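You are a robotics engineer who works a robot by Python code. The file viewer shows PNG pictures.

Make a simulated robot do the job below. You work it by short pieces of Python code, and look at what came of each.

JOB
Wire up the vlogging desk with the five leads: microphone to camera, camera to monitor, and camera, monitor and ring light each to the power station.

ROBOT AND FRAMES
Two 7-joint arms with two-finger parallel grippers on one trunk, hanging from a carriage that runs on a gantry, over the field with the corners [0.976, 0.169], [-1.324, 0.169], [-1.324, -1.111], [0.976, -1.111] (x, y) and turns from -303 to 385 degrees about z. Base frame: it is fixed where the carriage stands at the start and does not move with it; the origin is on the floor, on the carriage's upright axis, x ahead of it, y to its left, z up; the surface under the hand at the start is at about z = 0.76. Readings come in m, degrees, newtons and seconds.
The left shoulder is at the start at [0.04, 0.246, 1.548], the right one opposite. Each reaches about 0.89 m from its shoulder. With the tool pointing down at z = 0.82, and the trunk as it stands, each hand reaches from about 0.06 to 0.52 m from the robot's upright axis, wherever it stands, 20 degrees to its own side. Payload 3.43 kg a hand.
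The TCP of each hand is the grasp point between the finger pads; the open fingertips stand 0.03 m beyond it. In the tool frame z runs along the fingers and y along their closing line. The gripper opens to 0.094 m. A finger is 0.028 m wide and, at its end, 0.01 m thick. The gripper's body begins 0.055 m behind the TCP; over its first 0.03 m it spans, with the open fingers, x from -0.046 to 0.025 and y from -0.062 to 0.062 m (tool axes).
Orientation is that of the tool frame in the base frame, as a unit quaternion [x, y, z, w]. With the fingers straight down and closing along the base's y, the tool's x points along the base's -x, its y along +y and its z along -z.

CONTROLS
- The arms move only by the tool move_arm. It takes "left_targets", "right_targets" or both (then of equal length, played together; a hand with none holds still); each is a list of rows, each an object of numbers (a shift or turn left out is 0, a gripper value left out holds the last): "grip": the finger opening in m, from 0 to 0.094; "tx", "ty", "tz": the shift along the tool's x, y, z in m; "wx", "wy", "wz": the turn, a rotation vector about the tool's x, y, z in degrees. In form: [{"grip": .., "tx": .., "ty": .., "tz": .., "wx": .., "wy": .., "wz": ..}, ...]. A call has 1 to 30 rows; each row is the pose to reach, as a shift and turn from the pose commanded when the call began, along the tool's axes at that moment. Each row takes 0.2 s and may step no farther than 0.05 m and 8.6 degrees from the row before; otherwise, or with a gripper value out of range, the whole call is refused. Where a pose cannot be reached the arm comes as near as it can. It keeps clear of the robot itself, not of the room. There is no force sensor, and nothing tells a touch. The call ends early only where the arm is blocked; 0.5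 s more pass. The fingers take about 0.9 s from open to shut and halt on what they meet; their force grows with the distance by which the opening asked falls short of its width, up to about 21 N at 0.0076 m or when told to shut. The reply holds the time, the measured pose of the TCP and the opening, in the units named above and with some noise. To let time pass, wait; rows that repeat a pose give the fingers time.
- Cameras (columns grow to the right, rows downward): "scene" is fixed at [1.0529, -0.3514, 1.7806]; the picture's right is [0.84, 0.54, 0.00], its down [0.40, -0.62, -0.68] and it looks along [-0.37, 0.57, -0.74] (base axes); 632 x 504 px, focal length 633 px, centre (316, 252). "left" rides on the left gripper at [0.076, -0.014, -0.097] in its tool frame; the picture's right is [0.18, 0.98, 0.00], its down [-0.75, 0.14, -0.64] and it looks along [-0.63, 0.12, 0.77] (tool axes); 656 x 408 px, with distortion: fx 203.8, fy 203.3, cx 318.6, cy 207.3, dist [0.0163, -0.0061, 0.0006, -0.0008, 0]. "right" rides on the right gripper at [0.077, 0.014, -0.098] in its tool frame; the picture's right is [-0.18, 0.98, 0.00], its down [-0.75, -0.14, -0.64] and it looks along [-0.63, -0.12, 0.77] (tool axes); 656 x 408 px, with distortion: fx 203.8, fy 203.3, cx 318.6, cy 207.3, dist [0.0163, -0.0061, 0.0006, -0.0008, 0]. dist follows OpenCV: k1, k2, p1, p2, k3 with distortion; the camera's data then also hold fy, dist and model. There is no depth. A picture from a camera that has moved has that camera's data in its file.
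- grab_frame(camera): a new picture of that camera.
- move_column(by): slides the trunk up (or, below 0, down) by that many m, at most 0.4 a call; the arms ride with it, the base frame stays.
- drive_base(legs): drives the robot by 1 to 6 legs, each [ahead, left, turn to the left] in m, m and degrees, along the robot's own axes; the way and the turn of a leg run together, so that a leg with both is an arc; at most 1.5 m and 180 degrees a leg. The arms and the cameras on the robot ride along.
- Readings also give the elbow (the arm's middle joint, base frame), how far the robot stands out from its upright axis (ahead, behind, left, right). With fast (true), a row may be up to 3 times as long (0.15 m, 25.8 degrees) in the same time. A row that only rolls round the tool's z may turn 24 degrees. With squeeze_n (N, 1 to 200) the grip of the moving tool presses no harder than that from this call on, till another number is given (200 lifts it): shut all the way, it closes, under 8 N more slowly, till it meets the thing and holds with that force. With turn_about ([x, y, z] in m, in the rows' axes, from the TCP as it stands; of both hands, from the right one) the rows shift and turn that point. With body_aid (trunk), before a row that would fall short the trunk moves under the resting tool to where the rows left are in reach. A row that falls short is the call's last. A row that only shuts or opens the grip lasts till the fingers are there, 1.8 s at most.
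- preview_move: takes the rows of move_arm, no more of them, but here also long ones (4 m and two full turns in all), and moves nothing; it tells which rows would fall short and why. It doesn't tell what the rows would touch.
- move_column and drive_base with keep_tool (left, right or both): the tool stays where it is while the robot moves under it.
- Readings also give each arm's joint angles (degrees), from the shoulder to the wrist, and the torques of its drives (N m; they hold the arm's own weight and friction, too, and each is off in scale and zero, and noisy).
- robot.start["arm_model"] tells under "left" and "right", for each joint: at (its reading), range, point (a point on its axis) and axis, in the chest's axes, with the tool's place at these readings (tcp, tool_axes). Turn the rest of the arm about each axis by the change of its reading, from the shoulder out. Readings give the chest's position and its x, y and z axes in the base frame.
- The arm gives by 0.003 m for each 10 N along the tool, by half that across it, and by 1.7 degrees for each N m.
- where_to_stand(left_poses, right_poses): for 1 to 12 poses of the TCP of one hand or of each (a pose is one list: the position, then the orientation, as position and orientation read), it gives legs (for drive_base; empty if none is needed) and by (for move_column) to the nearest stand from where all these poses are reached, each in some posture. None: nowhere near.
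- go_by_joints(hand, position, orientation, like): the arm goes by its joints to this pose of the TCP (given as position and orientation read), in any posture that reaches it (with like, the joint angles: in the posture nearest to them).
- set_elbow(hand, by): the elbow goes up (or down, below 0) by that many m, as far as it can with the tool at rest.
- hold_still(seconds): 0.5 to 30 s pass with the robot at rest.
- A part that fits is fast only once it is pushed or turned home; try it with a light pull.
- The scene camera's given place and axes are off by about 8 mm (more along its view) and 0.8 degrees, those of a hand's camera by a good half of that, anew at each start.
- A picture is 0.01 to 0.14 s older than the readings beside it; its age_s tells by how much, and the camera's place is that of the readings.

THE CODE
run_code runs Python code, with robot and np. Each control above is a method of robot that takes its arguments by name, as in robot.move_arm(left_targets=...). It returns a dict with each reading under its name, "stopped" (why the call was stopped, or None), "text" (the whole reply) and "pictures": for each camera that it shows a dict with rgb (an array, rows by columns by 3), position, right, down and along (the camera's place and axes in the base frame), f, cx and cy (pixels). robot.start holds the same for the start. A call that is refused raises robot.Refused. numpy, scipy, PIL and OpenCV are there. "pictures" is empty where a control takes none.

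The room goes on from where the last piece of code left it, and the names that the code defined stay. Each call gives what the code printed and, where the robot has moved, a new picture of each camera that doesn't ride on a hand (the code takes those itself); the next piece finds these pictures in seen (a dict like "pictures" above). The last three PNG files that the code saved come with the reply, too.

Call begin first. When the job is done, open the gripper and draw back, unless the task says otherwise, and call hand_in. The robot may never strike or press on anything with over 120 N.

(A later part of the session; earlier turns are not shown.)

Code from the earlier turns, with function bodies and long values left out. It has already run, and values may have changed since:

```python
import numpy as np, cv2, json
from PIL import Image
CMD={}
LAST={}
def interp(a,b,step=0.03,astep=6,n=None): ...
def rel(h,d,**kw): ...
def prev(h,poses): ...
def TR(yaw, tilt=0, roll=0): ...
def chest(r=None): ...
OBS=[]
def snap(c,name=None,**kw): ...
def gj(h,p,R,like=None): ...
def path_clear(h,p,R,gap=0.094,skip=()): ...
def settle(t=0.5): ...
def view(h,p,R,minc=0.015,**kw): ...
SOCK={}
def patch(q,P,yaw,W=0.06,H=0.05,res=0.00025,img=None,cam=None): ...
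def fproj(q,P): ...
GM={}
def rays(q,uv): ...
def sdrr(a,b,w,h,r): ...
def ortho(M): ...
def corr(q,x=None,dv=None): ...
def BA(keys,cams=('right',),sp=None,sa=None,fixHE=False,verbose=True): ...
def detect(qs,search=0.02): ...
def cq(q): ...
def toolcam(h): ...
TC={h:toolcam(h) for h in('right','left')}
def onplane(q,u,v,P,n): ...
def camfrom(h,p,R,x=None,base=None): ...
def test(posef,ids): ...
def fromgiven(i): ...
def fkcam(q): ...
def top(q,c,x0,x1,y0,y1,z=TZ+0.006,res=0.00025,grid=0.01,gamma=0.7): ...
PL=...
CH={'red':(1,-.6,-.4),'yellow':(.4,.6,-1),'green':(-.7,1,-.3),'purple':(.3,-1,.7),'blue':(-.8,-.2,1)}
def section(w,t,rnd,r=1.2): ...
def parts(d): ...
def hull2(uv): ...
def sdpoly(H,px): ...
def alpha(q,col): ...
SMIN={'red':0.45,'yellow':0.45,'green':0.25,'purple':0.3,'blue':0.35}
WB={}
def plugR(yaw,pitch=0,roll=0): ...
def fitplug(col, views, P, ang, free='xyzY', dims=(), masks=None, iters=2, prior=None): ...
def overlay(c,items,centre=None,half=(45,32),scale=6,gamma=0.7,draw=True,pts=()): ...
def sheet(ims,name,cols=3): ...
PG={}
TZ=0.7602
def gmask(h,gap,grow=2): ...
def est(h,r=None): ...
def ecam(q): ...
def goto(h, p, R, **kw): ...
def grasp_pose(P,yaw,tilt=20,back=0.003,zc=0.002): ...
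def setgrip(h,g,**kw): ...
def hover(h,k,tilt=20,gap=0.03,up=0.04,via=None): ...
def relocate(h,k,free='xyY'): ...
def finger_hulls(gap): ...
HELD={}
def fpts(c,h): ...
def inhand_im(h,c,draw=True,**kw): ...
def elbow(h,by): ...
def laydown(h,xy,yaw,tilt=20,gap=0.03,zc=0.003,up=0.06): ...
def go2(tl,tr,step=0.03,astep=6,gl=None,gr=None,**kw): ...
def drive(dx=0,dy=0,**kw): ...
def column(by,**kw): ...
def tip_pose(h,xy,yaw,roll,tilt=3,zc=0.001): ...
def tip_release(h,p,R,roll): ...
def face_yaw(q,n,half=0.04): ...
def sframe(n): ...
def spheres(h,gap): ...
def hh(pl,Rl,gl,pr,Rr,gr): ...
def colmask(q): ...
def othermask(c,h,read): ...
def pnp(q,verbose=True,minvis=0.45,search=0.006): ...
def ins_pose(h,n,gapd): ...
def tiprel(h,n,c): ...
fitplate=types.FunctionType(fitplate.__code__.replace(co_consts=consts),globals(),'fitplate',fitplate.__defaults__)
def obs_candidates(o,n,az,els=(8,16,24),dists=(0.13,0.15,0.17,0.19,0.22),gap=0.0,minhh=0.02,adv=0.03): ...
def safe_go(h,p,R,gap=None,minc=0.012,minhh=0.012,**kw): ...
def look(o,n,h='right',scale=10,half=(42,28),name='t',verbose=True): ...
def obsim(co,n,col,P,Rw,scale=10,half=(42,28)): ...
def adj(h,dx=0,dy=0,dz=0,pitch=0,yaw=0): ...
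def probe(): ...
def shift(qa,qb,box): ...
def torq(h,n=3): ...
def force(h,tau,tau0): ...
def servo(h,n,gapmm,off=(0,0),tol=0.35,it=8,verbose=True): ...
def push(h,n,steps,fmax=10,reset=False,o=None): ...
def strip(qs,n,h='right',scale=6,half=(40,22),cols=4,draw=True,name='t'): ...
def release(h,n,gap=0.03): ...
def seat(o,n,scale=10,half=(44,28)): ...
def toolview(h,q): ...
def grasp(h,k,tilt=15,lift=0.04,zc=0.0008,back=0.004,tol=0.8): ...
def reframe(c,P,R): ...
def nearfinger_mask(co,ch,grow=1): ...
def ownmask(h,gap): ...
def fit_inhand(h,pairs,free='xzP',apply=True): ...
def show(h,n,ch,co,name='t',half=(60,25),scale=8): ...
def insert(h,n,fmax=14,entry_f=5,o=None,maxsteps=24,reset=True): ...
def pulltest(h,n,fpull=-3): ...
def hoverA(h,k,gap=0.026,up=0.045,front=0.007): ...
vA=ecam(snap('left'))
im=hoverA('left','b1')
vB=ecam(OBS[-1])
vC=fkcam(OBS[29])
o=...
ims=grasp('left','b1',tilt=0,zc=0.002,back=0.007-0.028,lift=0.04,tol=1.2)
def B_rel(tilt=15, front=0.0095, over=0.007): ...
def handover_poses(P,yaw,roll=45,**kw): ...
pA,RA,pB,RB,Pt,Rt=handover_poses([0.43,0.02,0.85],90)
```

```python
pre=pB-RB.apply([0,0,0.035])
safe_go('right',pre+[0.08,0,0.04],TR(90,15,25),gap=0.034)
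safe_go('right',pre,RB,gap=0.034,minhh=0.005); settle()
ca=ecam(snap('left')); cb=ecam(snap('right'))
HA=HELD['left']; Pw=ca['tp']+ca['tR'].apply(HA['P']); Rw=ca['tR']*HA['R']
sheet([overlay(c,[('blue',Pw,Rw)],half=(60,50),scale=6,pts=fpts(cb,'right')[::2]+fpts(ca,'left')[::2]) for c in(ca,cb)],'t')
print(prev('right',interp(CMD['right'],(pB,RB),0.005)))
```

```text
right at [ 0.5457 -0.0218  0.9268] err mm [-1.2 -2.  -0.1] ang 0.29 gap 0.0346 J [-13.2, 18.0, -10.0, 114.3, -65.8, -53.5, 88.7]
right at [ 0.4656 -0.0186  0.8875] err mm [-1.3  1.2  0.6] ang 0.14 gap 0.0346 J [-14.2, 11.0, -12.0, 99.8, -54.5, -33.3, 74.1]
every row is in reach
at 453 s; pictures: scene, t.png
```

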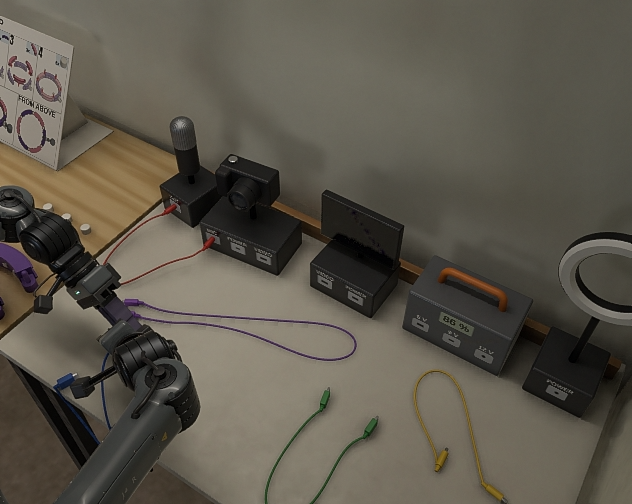

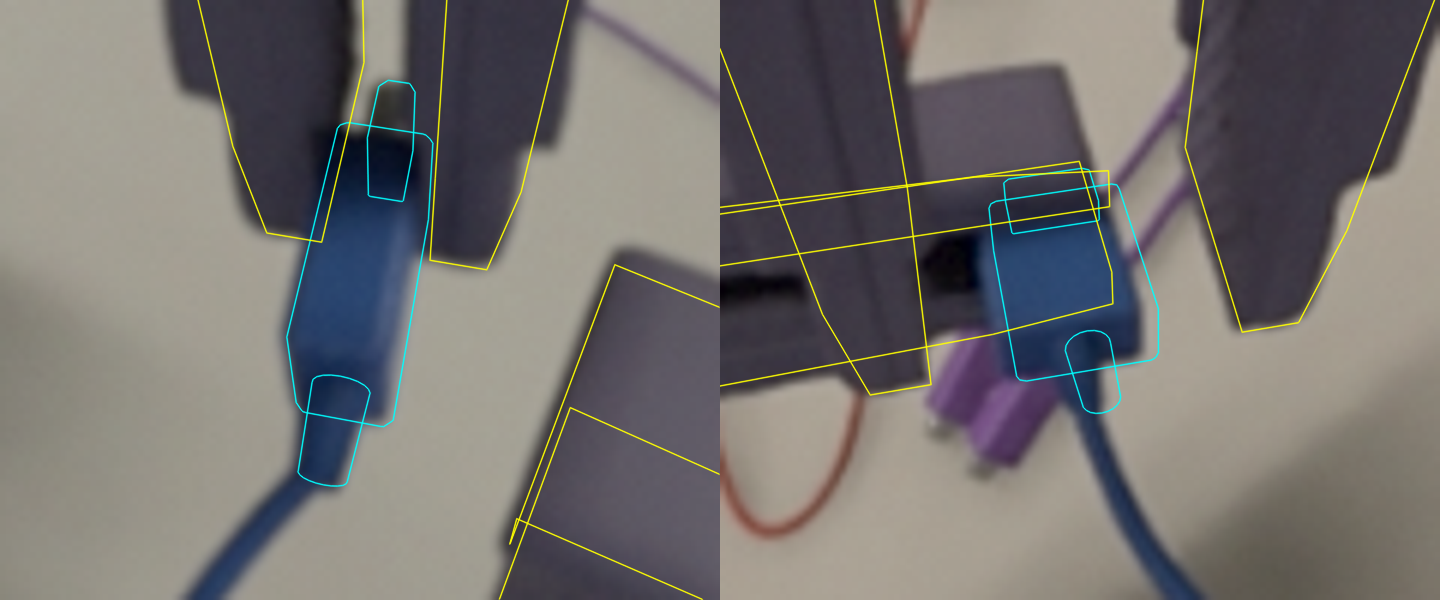

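```python
TC['left']['position']=TC['left']['position']+[0,-0.0007,0]
def plug_between(free='xyz',useA=True):
    ca=ecam(snap('left')); cb=ecam(snap('right')); HA=HELD['left']
    Pw=ca['tp']+ca['tR'].apply(HA['P']); Rw=ca['tR']*HA['R']
    if (Rw.inv()*cb['tR']).apply([0,0,1])[2]>0: Rw=Rw*plugR(0,0,180)
    vs=[reframe(cb,Pw,Rw)]; ms=[ownmask('right',cb['gap'])|nearfinger_mask(cb,ca)]
    if useA:
        m=np.zeros((408,656),np.uint8)
        for H in finger_hulls(cb['gap']): cv2.fillConvexPoly(m,np.round(hull2(fproj(ca,cb['tR'].apply(H)+cb['tp']))).astype(np.int32),1)
        vs.append(reframe(ca,Pw,Rw)); ms.append(ownmask('left',ca['gap'])|(cv2.dilate(m,np.ones((5,5),np.uint8))>0))
    P,a,_,e=fitplug(HA['col'],vs,[0,0,0],[0,0,0],free,masks=ms,prior=[1,2,1,1,1,1]); Pw=Pw+Rw.apply(P)
    err=Rt.inv().apply(cb['tR'].inv().apply(Pw-cb['tp'])-Pt)*1000
    print('fit',np.round(P*1000,1),round(e,3),'plug rel. to its seat in right hand (along,side,up)',np.round(err,1))
    ims=[overlay(c,[(HA['col'],Pw,Rw)],half=(60,50),scale=6,pts=fpts(cb,'right')[::2]) for c in(ca,cb)]
    return Pw,Rw,cb,err,ims
Pw,Rw,cb,err,ims=plug_between()
RB=Rw*Rt.inv(); pB=Pw-RB.apply(Pt)
goto('right',pB-RB.apply([0,0,0.012])-Rw.apply([0.002,0,0]),RB,step=0.008,quiet=True); settle()
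Pw,Rw,cb,err,ims=plug_between()
sheet(ims,'t')
```

```text
fit [-1.9  3.3  0.6] 0.229 plug rel. to its seat in right hand (along,side,up) [  7.5   0.6 -31.7]
fit [-2.7  2.7  0.8] 0.239 plug rel. to its seat in right hand (along,side,up) [  6.1  -0.1 -12.2]
at 455 s; pictures: scene, t.png
```

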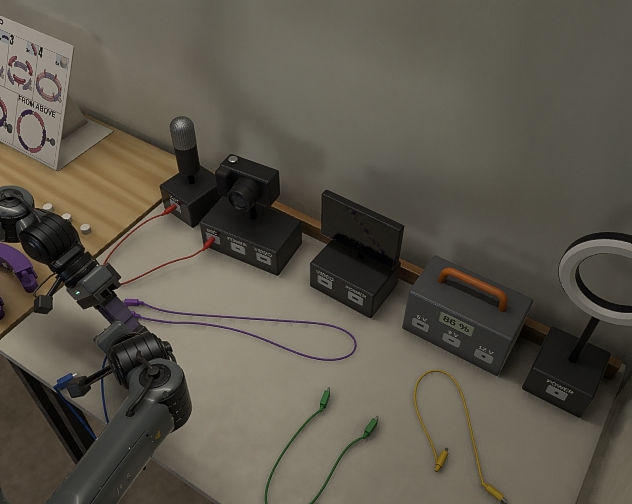

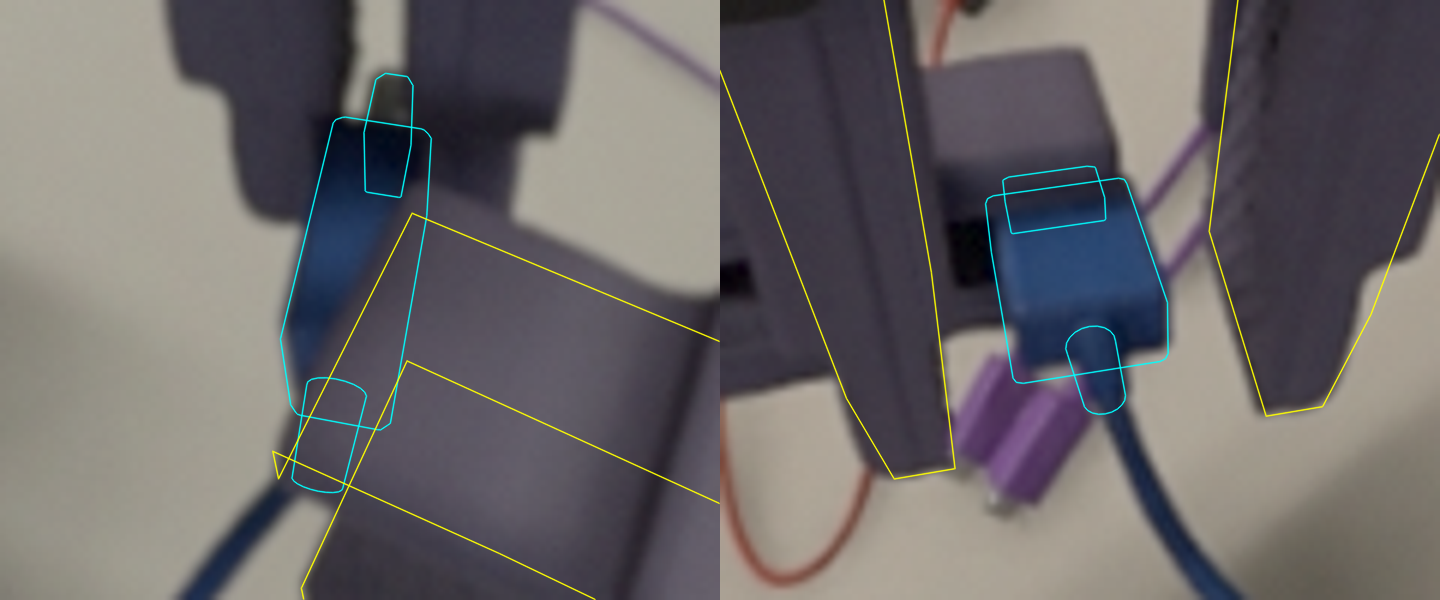

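```python
def rel_view(delta,qa,qb,half=(60,50),scale=6):
    ca=ecam(qa); cb=ecam(qb); HA=HELD['left']
    Pw=ca['tp']+ca['tR'].apply(HA['P']); Rw=ca['tR']*HA['R']
    if (Rw.inv()*cb['tR']).apply([0,0,1])[2]>0: Rw=Rw*plugR(0,0,180)
    d=Rw.apply(delta)/1000; cb=dict(cb); cb['position']=cb['position']+d; cb['tp']=cb['tp']+d
    err=Rt.inv().apply(cb['tR'].inv().apply(Pw-cb['tp'])-Pt)*1000
    ims=[overlay(c,[(HA['col'],Pw,Rw)],half=half,scale=scale,pts=fpts(cb,'right')[::2] if c is ca else fpts(ca,'left')[::2],gamma=0.55) for c in(ca,cb)]
    return Pw,Rw,cb,err,ims
def finger_hulls(gap):
    out=[]
    for s in(-1,1):
        g=gap/2+0.0013
        out.append(np.array([[x,s*(g+t),z] for x in(-.014,.014) for z,tt in((.0298,.007),(.010,.0095),(-.06,.012)) for t in(0,tt)]))
        out.append(np.array([[x,s*(g+t),z] for x in(-.0145,.0145) for z,t0,tt in((.003,.004,.0135),(-.06,.002,.021)) for t in(t0,tt)]))
    return out
def fpts(c,h,cam=None):
    return [c['tR'].apply(H[[0,1,3,2,0,4,5,7,6,4,8,9,5,1,3,7,11,10,6,2][:0] or slice(None)])+c['tp'] for H in finger_hulls(c['gap'])]
def overlay(c,items,centre=None,half=(45,32),scale=6,gamma=0.7,draw=True,pts=()):
    allp=[]
    for col,P,R in items: allp+=[hull2(fproj(c,R.apply(p)+P)) for p in parts(PL[col])]
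    ce=np.round(np.vstack(allp).mean(0) if centre is None else centre).astype(int); u0,v0=ce[0]-half[0],ce[1]-half[1]
    im=Image.fromarray((255*(c['rgb']/255.)**gamma).astype(np.uint8)).crop((u0,v0,u0+2*half[0],v0+2*half[1])); a=np.array(im.resize((im.width*scale,im.height*scale),Image.BICUBIC))
    tf=lambda H:np.round(((H-[u0,v0]+.5)*scale-.5)*16).astype(np.int32)
    if draw:
        for H in allp: cv2.polylines(a,[tf(H)],True,(0,255,255),1,cv2.LINE_AA,4)
    for H in pts: cv2.polylines(a,[tf(hull2(fproj(c,H)))],True,(255,255,0),1,cv2.LINE_AA,4)
    return a[::-1,::-1]
qa,qb=OBS[-2],OBS[-1]
Pw,Rw,cb,err,ims=rel_view([2.5,-2.3,-2.0],qa,qb); print(err); sheet(ims,'t')
```

```text
[  6.2739  -0.5723 -11.0604]
at 455 s; pictures: t.png
```

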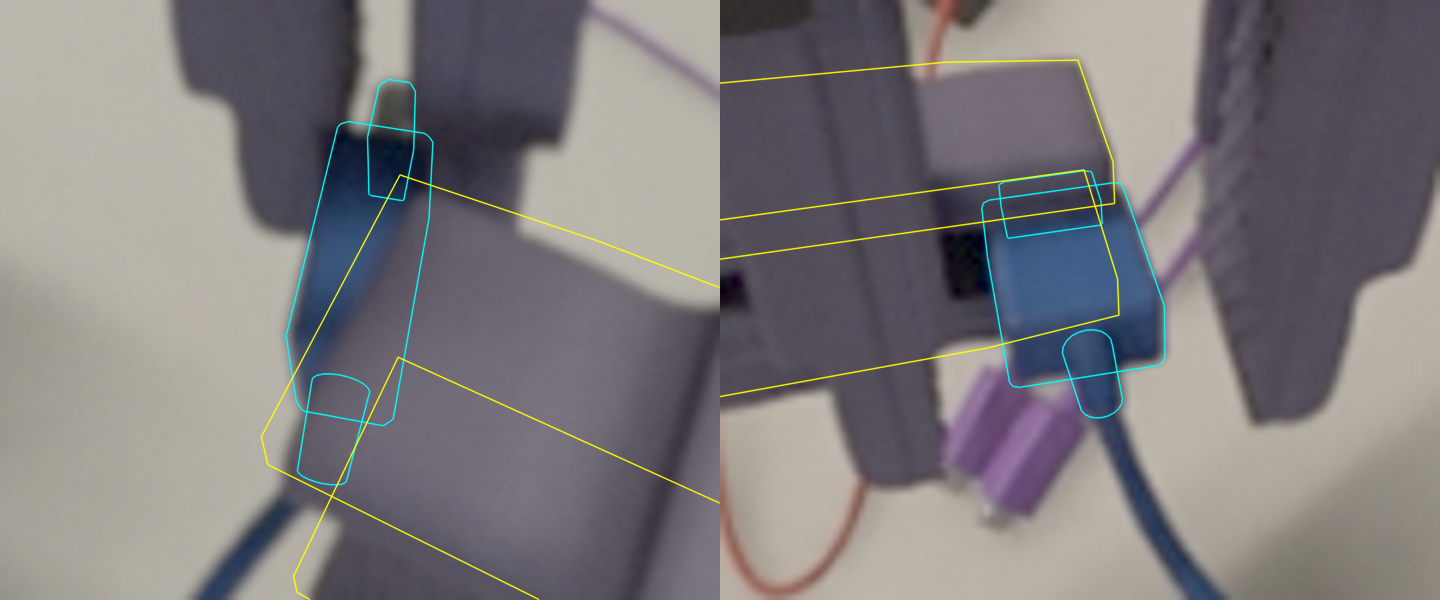

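```python
DELTA=np.array([2.0,-2.3,-0.3])
def ho_step(back=0.0,margin=0.0005):
    Pw,Rw,cb,err,ims=rel_view(DELTA,snap('left'),snap('right'))
    RB=Rw*Rt.inv(); pB=Pw-RB.apply(Pt)-RB.apply([0,0,back])-Rw.apply([margin,0,0])
    goto('right',pB-Rw.apply(DELTA)/1000,RB,step=0.005,quiet=True,check=False); settle()
    o=rel_view(DELTA,snap('left'),snap('right')); print('plug rel. to seat',np.round(o[3],1)); return o
o=ho_step(); sheet(o[4],'t')
```

```text
plug rel. to seat [0.9 0.2 0.3]
at 456 s; pictures: scene, t.png
```

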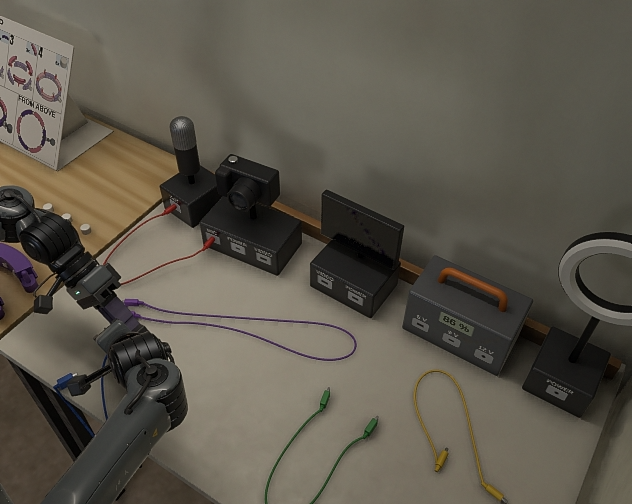

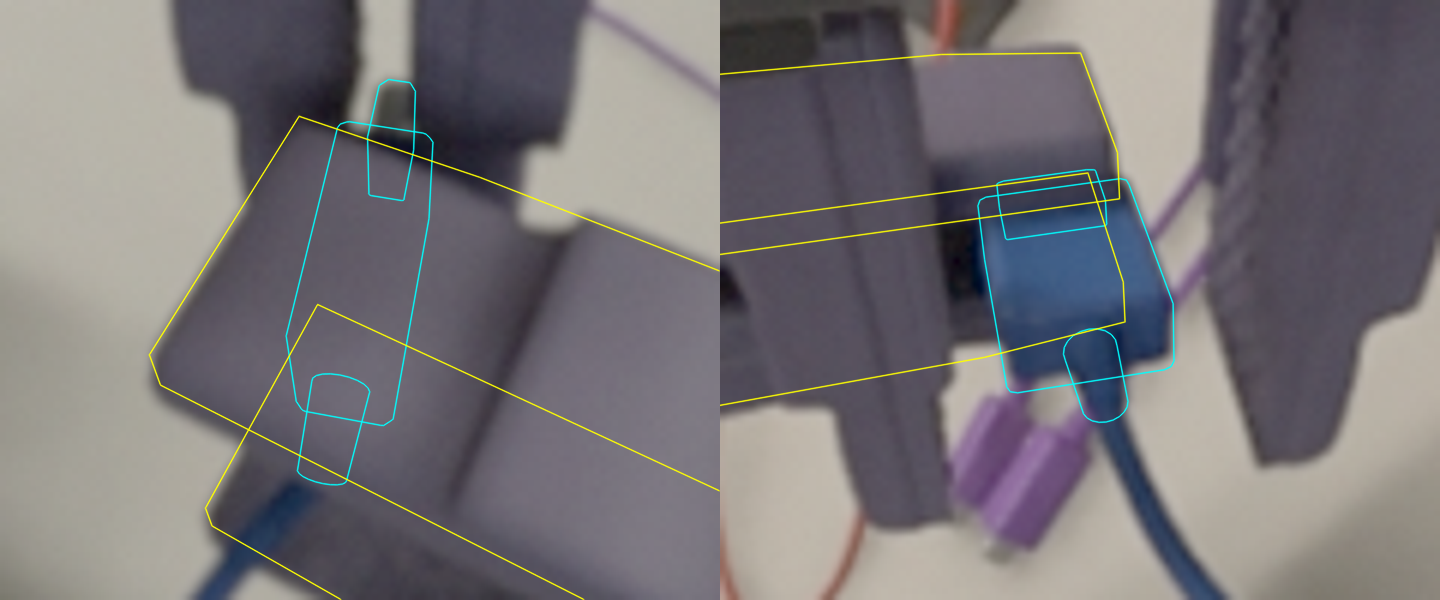

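```python
def ho_finish(o):
    Pw,Rw,cb,err,_=o; HA=HELD['left']; w=PL[HA['col']]['w']/1000
    g=setgrip('right',0.0); print('right gap',g)
    assert w-0.004<g<w+0.002
    P=cb['tR'].inv().apply(Pw-cb['tp']); P[1]=0
    HELD['right']=dict(k=HA['k'],col=HA['col'],P=P,R=Rt); HELD.pop('left')
    setgrip('left',0.024)
    RA=CMD['left'][1]
    rel('left',Rw.apply([0.008,0,0])-RA.apply([0,0,0.004]),quiet=True,step=0.005,check=False); rel('left',Rw.apply([0.01,0,0])-RA.apply([0,0,0.05]),quiet=True,step=0.015); settle()
    print('right gap',LAST['right_finger_gap'])
    cb=ecam(snap('right')); ca=ecam(snap('left')); H=HELD['right']
    return [inhand_im('right',cb,half=(45,40),gamma=0.55),overlay(ca,[(H['col'],cb['tp']+cb['tR'].apply(H['P'])+Rw.apply(DELTA)/1000,cb['tR']*H['R'])],half=(45,40),gamma=0.55)]
sheet(ho_finish(o),'t')
```

```text
right gap 0.02
right gap 0.02
at 462 s; pictures: scene, t.png
```

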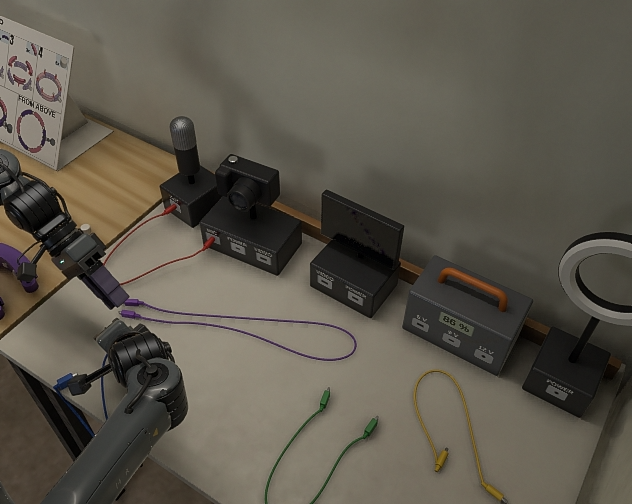

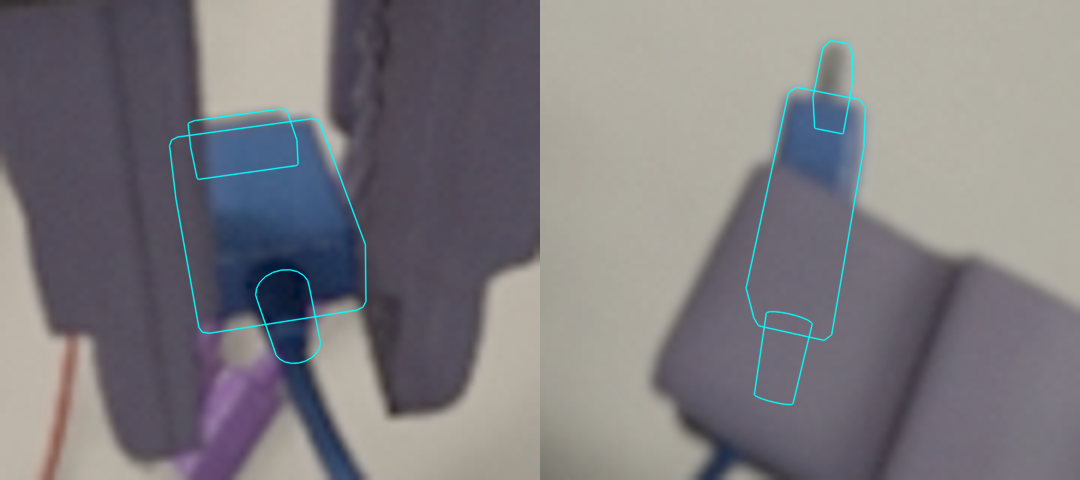

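```python
PL['blue']['w']=20.2
safe_go('left',[0.25,0.03,0.93],TR(80,20),gap=0.0,quiet=True)
safe_go('right',[0.53,0.03,0.87],TR(90,15),quiet=True)
print(LAST['left_joint angles'],LAST['right_joint angles'])
drive(0.08,0.17)
n='monVID'; p,R=ins_pose('right',n,0.012)
safe_go('right',p-sframe(n).apply([0.03,0,-0.01]),R); settle()
q=snap('right','right',gamma=0.7,scale=1.5); c=pnp(q)
print({k:np.round((d['P']-SOCK[k])*1000,1) for k,d in c['D'].items()})
```

```text
[5.5, 34.6, -32.9, 111.9, -60.1, -64.8, 92.3] [0.7, 18.6, -35.6, 100.0, -26.3, -76.1, 64.8]
drive None [0.5006, -0.1822, 90.0] [0.3288 0.2048 0.9291] [0.609  0.2037 0.8717] [0.415, 0.094, 0.506, 0.414]
right at [0.6372 0.2622 0.8296] err mm [-0.2  2.8 -0.3] ang 0.27 gap 0.02 J [7.6, 17.0, -34.0, 85.0, -25.4, -67.3, 61.1]
right pnp {'camPWR': np.float64(1.0), 'camVID': np.float64(1.0), '5V': np.float64(0.92), '9V': np.float64(1.0), '12V': np.float64(1.0)} shift [ 0.67  0.34 -0.01] [-0.01 -0.02 -0.05] sd [0.11 0.07 0.15] res 0.05
{'camPWR': array([-1.2, -0.1, -0.1]), 'camVID': array([-1.1, -0.1, -0.2]), '5V': array([-0.5, -0. , -0.1]), '9V': array([-0.6, -0. , -0.1]), '12V': array([-0.8, -0. , -0.1])}
at 470 s; pictures: scene, right.png
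```

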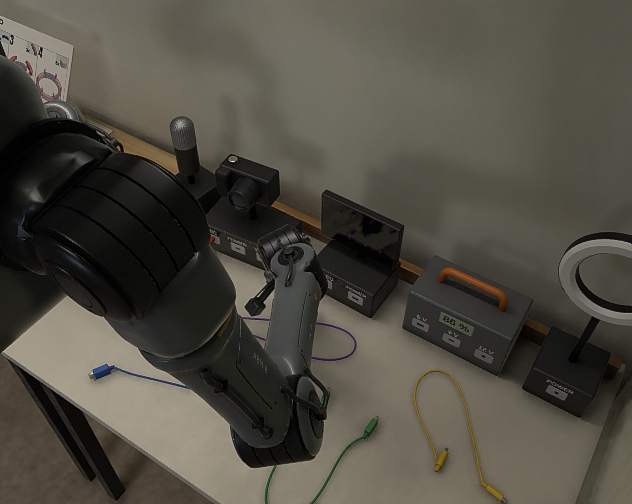

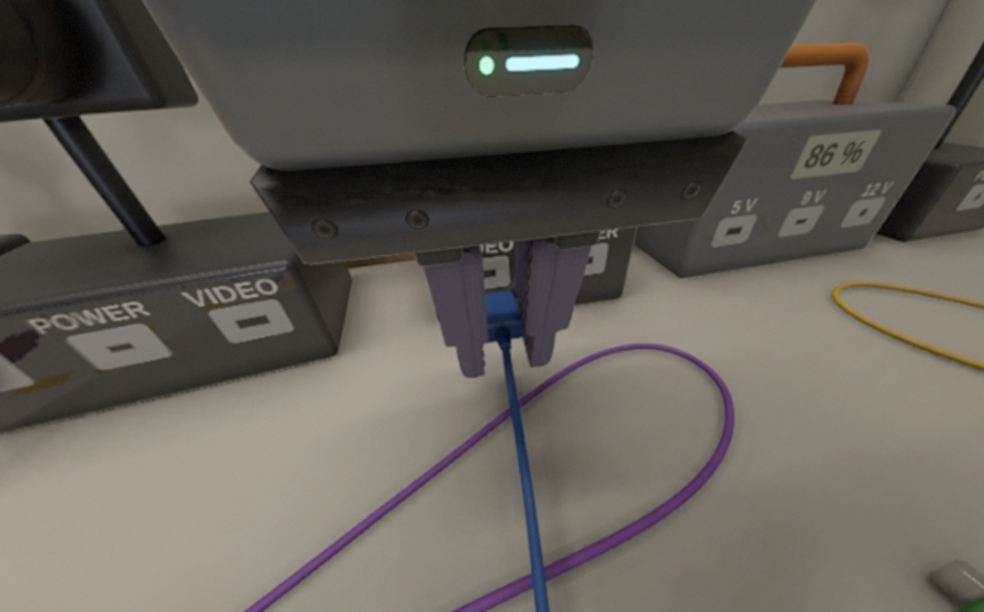

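```python
def shoulder(h):
    c,Rc=chest(); return c+Rc.apply([0.04,0.2462 if h=='left' else -0.2462,0])
def list_obs(o,n,azs=(70,60,50),top=3,**kw):
    A=[]
    for az in azs:
        C=obs_candidates(o,n,az,dists=(0.17,0.19,0.21,0.23,0.26),**kw); C=[t for t in C if np.linalg.norm(t[7]-t[8].apply([0,0,0.19])-shoulder(o))<0.65]
        for t in C[:top]: print(len(A),'az',az,np.round(t[:7],3),t[7],round(np.linalg.norm(t[7]-t[8].apply([0,0,0.19])-shoulder(o)),2)); A.append(t)
    return A
goto('right',p,R,step=0.015,quiet=True); settle()
C=list_obs('left',n)
```

```text
0 az 60 [  1.112  16.      0.26  -21.55   50.      0.021   0.028] [0.5519 0.18   0.8683] 0.59
1 az 60 [  1.083   8.      0.26  -21.55   50.      0.025   0.046] [0.5453 0.1765 0.8328] 0.62
2 az 60 [  1.034   8.      0.26  -11.55   60.      0.022   0.036] [0.5486 0.2002 0.8566] 0.62
3 az 50 [  1.202   8.      0.26  -11.55   60.      0.049   0.022] [0.5733 0.1628 0.8566] 0.6
4 az 50 [  1.083   8.      0.26  -11.55   50.      0.043   0.03 ] [0.5745 0.1625 0.8328] 0.6
5 az 50 [ 1.034  8.     0.26  -1.55  60.     0.049  0.022] [0.5735 0.1865 0.8566] 0.6
at 472 s; pictures: scene
```

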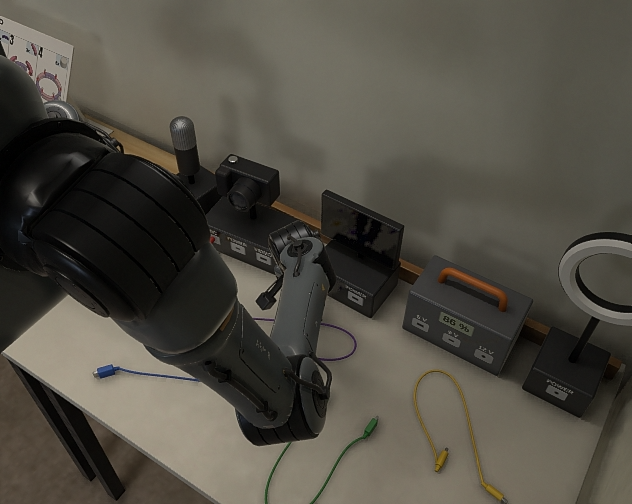

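```python
t=C[0]
safe_go('left',[0.44,0.14,0.92],TR(30,35),quiet=True)
safe_go('left',t[7],t[8]); settle()
ch,co,_=look('left',n); print(tiprel('right',n,ch))
show('right',n,ch,co,'u',half=(45,18),scale=12)
fit_inhand('right',[(ch,co)]); show('right',n,ch,co,half=(45,18),scale=12); print(tiprel('right',n,ch))
```

```text
left at [0.5513 0.1789 0.8707] err mm [-0.6 -1.1  2.4] ang 0.24 gap 0.0 J [34.7, 17.0, -66.9, 66.4, -59.1, 3.8, 3.3]
right pnp {'camPWR': np.float64(0.89), 'camVID': np.float64(1.0), '5V': np.float64(1.0), '9V': np.float64(1.0), '12V': np.float64(1.0)} shift [ 0.06 -0.05  0.46] [-0.    0.03 -0.01] sd [0.1  0.06 0.11] res 0.1
no plates
(array([-13.4664,  -1.9052,  -1.2062]), array([-0.1318, -0.1071,  0.0567]))
in-hand change mm [ 4.24  0.   -0.55] deg [0.  6.1 0. ] e 0.123
(array([-9.2764, -1.9152, -0.8113]), array([-0.1379,  5.9653,  0.057 ]))
at 477 s; pictures: scene, u.png, t.png
```

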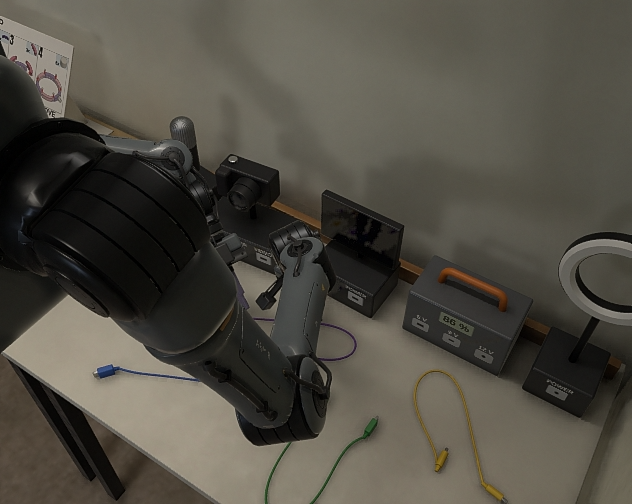

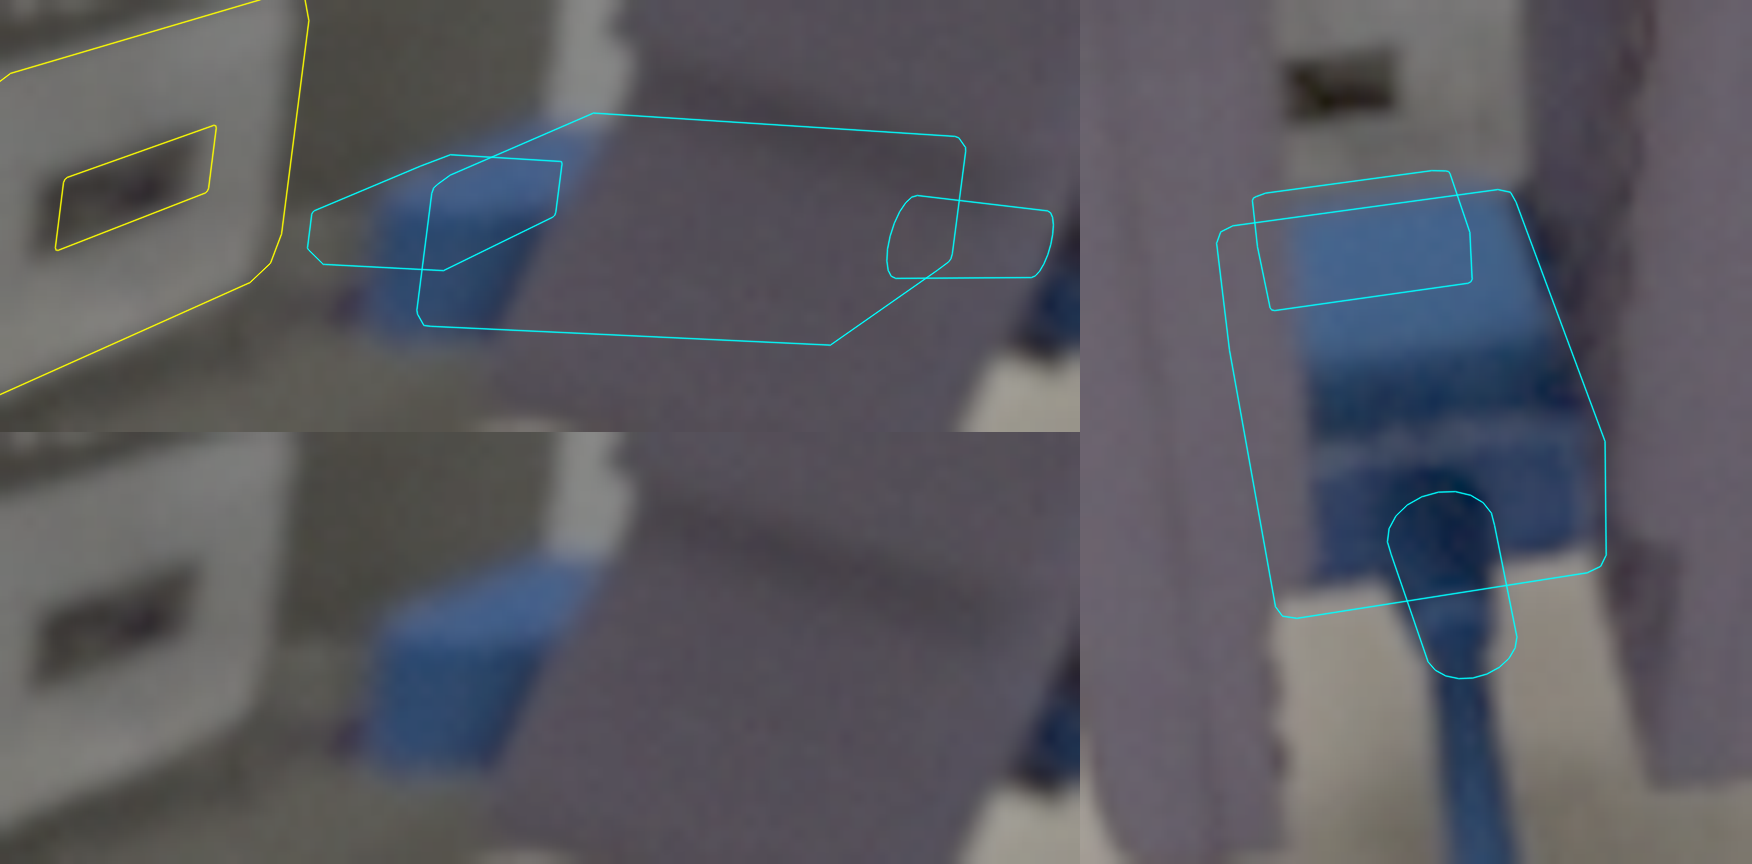

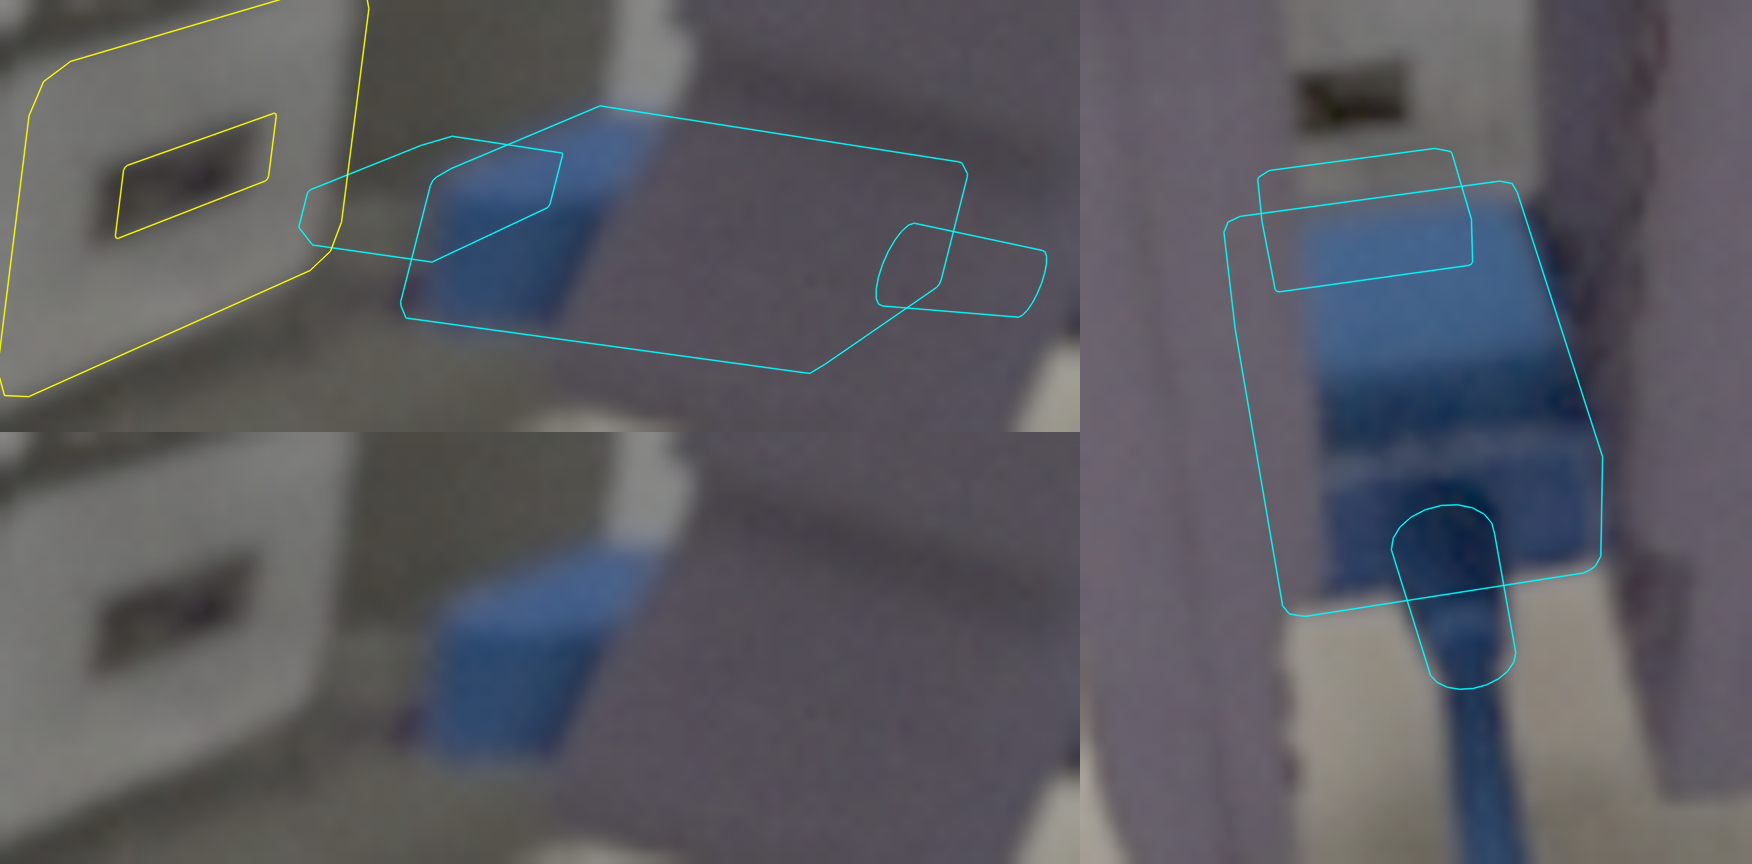

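```python
H=HELD['right']; H['R']=H['R']*plugR(0,6.1,0).inv(); H['P']=H['P']-H['R'].apply([4.24,0,-0.55])/1000; H['R']=Rt
def alpha(q,col):
    a=q['rgb'].astype(np.float32)/np.array(WB[q['cam']],np.float32)
    c=a@np.array(CH[col],np.float32); s=c/(a.mean(2)+15)
    good=(s>SMIN[col]); mx=cv2.dilate(cv2.GaussianBlur(c*good,(3,3),0.6),np.ones((5,5),np.uint8))
    near=cv2.dilate(good.astype(np.uint8),np.ones((5,5),np.uint8))>0
    al=np.clip(c/np.maximum(mx,12)/0.97,0,1)*near
    al[cv2.erode(good.astype(np.uint8),np.ones((5,5),np.uint8))>0]=1
    return al
def register(q,n,ch=None):
    # observer: shift the camera so that the target plate and hole fit
    c=ecam(q); m=colmask(q)|gmask(q['cam'],c['gap'],3)
    if ch is not None:
        mm=nearfinger_mask(c,ch,3).astype(np.uint8); H=HELD[ch['cam']]
        for x in parts(PL[H['col']]): cv2.fillConvexPoly(mm,np.round(hull2(fproj(c,ch['tR'].apply(H['R'].apply(x)+H['P'])+ch['tp']))).astype(np.int32),1)
        m|=cv2.dilate(mm,np.ones((5,5),np.uint8))>0
    d=fitplate(q,n,cam=c,mask=m,search=0,minvis=0.4)
    if d is None: print('register failed'); return c
    v=SOCK[n]-c['position']; v/=np.linalg.norm(v); s=SOCK[n]-d['P']; s-=v*(s@v)
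    print('register shift mm',np.round(s*1000,2),'rms/con',round(d['rms']/d['con'],2),'vis',round(d['vis'],2))
    o=dict(c); o['position']=c['position']+s; o['tp']=c['tp']+s; return o
co=register(OBS[co['id']],n,ch)
PL['blue'].update(t=10.8,L=27.3)
adj('right',dx=2.2,dz=-0.9)
show('right',n,ch,co,half=(45,18),scale=12); print(tiprel('right',n,ch))
fit_inhand('right',[(ch,co)],free='xz',apply=False); fit_inhand('right',[(ch,co)],free='xzP',apply=False)
```

```text
register shift mm [ 0.75 -1.1   0.38] rms/con 0.1 vis 0.97
(array([-11.2681,  -1.9093,  -2.1076]), array([-0.1318, -0.1071,  0.0567]))
in-hand change mm [0.08 0.   0.18] deg [0. 0. 0.] e 0.127
in-hand change mm [0.61 0.   0.67] deg [0.  4.1 0. ] e 0.12
at 477 s; pictures: t.png
```

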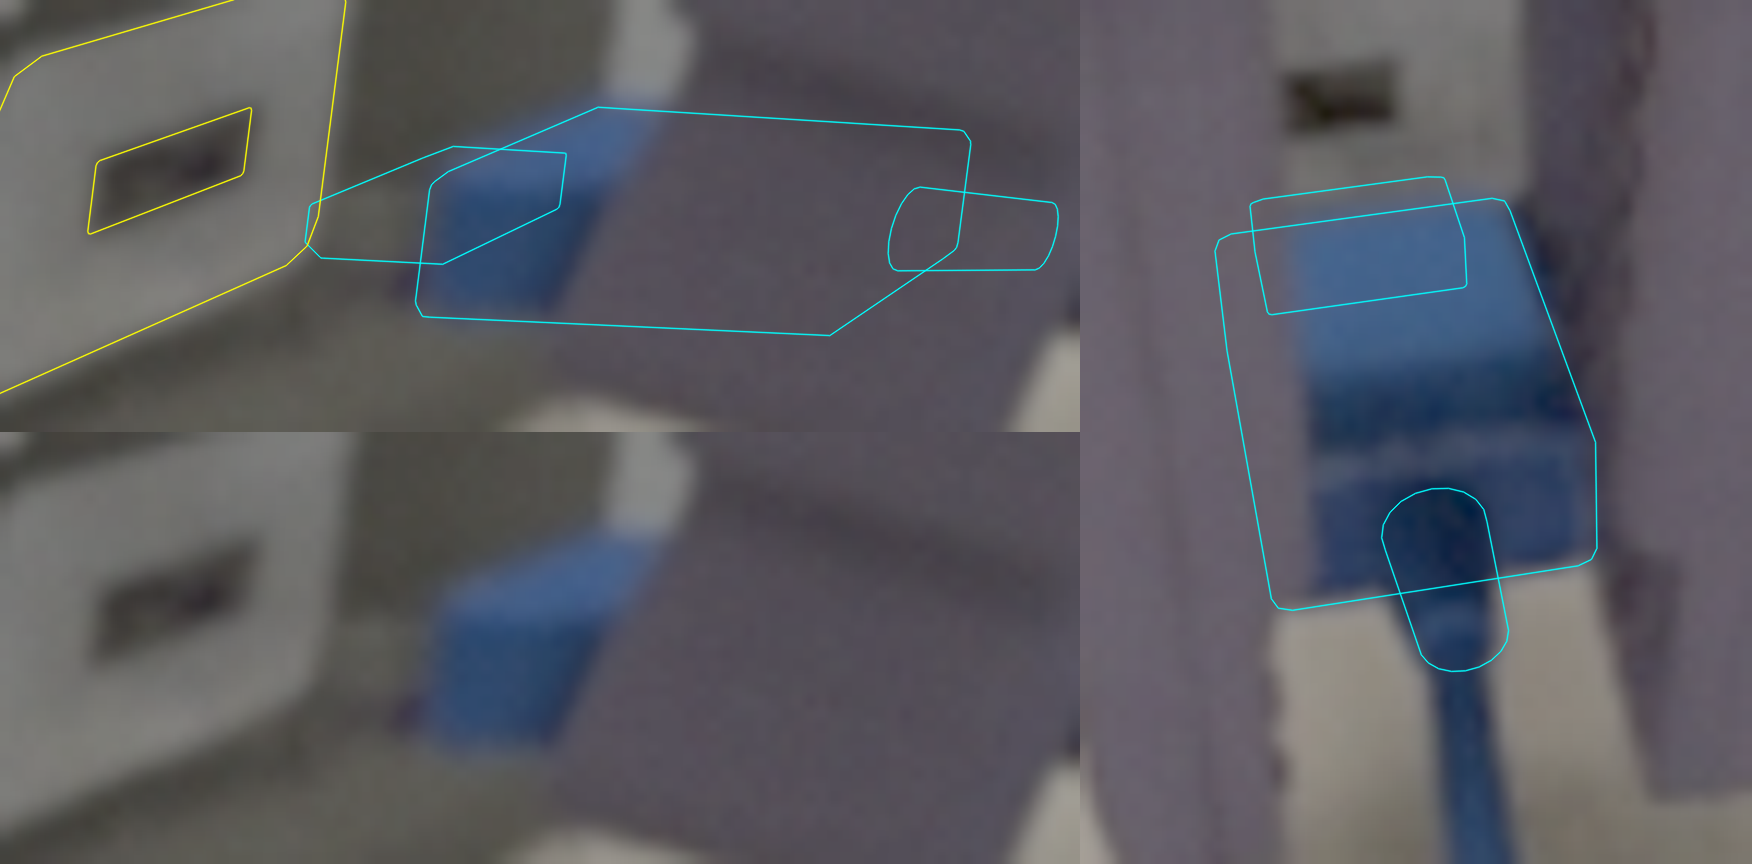

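```python
adj('right',dz=0.2,dy=0.15)
c=servo('right',n,2.5,tol=0.45,it=6)
ch=pnp(snap('right'),False); co=register(snap('left'),n,ch); show('right',n,ch,co,half=(45,18),scale=10)
ok=insert('right',n); print(ok)
```

```text
servo tip [-11.27  -1.76  -1.9 ] ang [-0.13 -0.1   0.06] 5
servo tip [-2.5   0.33  0.59] ang [-0.13 -0.14  0.05] 6
servo tip [-1.8   0.85 -0.32] ang [-0.15 -0.15  0.04] 6
servo tip [-2.14 -0.58 -0.39] ang [-0.14 -0.11  0.04] 6
servo tip [-3.61 -0.41  0.52] ang [-0.14 -0.06  0.04] 6
servo tip [-2.16 -0.6   0.51] ang [-0.14 -0.05  0.05] 6
register shift mm [ 0.66 -0.85  0.52] rms/con 0.26 vis 0.73
cmd [-0.9 -0.6  0.5] cam [-1.4 -0.   0.4] F [-0.3 -0.1  0.2] 6
cmd [ 0.3 -0.6  0.5] cam [-0.  -0.3  0.4] F [ 0.1 -0.  -0.3] 6
cmd [ 1.5 -0.6  0.5] cam [ 1.3 -0.1 -0. ] F [ 1.3 -0.6 -0.4] 6
cmd [ 2.7 -0.6  0.5] cam [ 1.7 -0.3  0. ] F [2.1 0.  1.4] 6
cmd [ 3.9 -0.6  0.3] cam [ 2.9 -0.1 -0.1] F [ 3.3  0.4 -0.5] 6
cmd [ 5.4 -0.6  0.3] cam [ 3.2 -0.  -0.1] F [ 5.   1.2 -1.3] 6
cmd [ 6.9 -0.8  0.5] cam [ 4.2 -0.2 -0.1] F [ 6.3  1.9 -1.8] 6
cmd [ 8.4 -1.1  0.8] cam [ 4.9 -0.1 -0.1] F [ 8.1  1.9 -3. ] 6
cmd [ 9.9 -1.4  1.2] cam [ 5.6 -0.2 -0.1] F [ 9.7  1.  -2.7] 6
cmd [11.4 -1.4  1.6] cam [ 9.4 -0.3 -0.1] F [ 7.6  1.  -1.8] 6
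cmd [12.9 -1.4  1.9] cam [ 9.4 -0.3 -0.1] F [ 7.3  0.9 -0.5] 6
cmd [14.4 -1.4  1.9] cam [ 9.6 -0.3 -0.1] F [ 9.6  0.7 -1.5] 6
cmd [15.9 -1.4  2.1] cam [ 9.6 -0.3 -0.1] F [11.5  0.4 -0.7] 6
cmd [17.4 -1.4  2.1] cam [ 9.8 -0.1 -0.2] F [12.2  0.9 -0.7] 6
cmd [18.9 -1.4  2.1] cam [11.1  0.8 -0.4] F [12.6 -0.4 -0.3] 6
cmd [20.4 -1.4  2.1] cam [12.3  1.5 -0.7] F [13.5 -1.2 -1. ] 6
too deep?
False
at 508 s; pictures: scene, t.png
```

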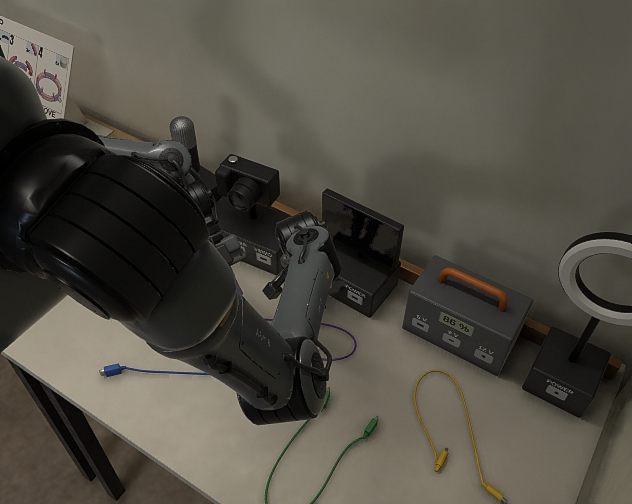

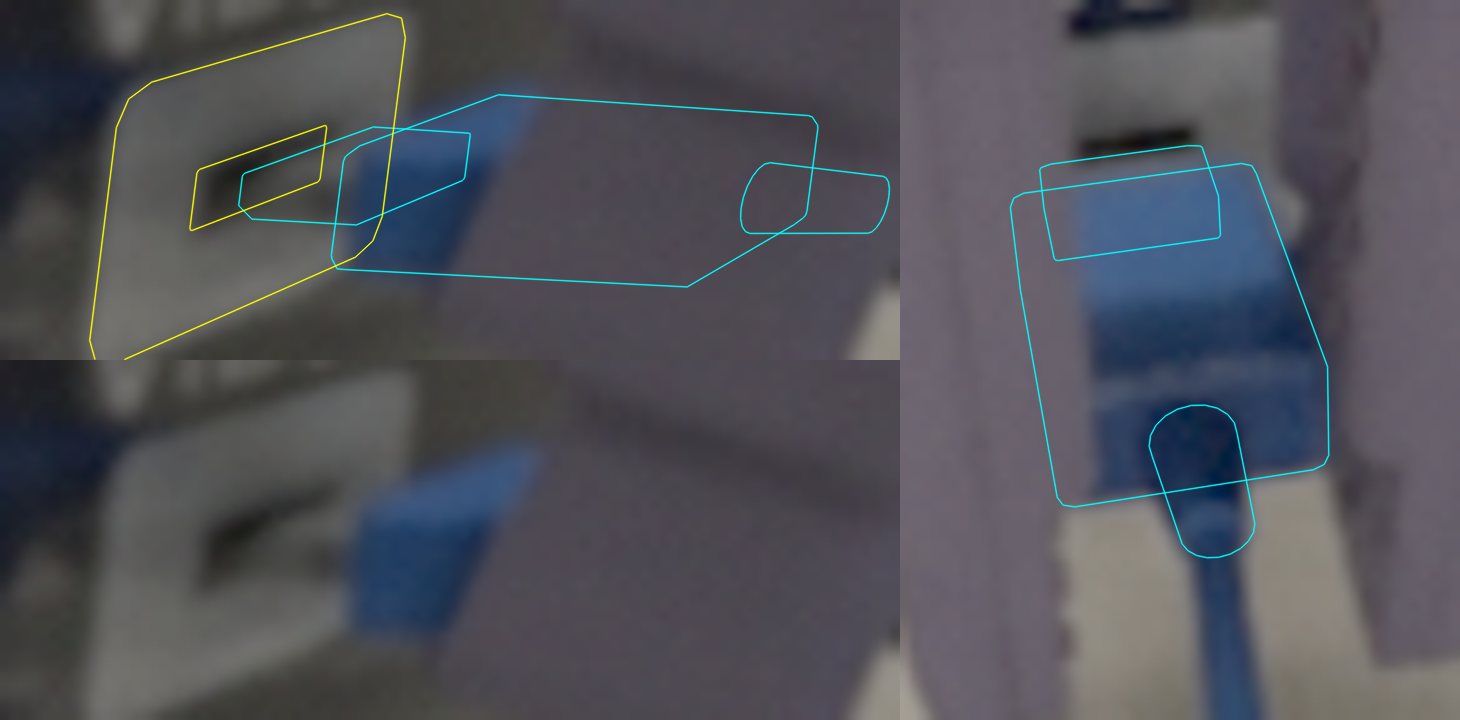

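```python
ok=pulltest('right',n); print(ok)
assert ok
release('right',n,gap=0.036)
ims=seat('left',n,scale=8,half=(45,24))[1:]+seat('right',n,scale=8,half=(45,24))[1:]; sheet(ims,'t',2)
```

```text
pull cmd [17.4 -1.2  1.3] cam [12.2  1.3 -0.6] F [ 9.7 -1.8 -1.3]
pull cmd [14.4 -1.   0.6] cam [12.3  1.5 -0.6] F [ 5.5 -1.4 -0.5]
pull cmd [11.4 -0.8 -0.3] cam [12.3  1.6 -0.7] F [-0.  -2.3  0.5]
pull cmd [10.2 -0.5 -0.7] cam [12.2  1.5 -0.6] F [-2.8 -1.5  0.2]
pull cmd [ 9.2 -0.4 -1. ] cam [12.2  1.5 -0.6] F [-4.2 -2.1  0.9]
True
left pnp {'monPWR': np.float64(0.75)} shift [ 0.41 -1.53 -0.51] [-0.04  0.01 -0.07] sd [0.97 0.64 0.54] res 0.05
right pnp {'camPWR': np.float64(1.0), 'camVID': np.float64(1.0), '5V': np.float64(1.0), '9V': np.float64(1.0), '12V': np.float64(1.0)} shift [-0.03 -0.27 -0.87] [-0.03  0.   -0.04] sd [0.11 0.13 0.13] res 0.06
at 520 s; pictures: scene, t.png
```

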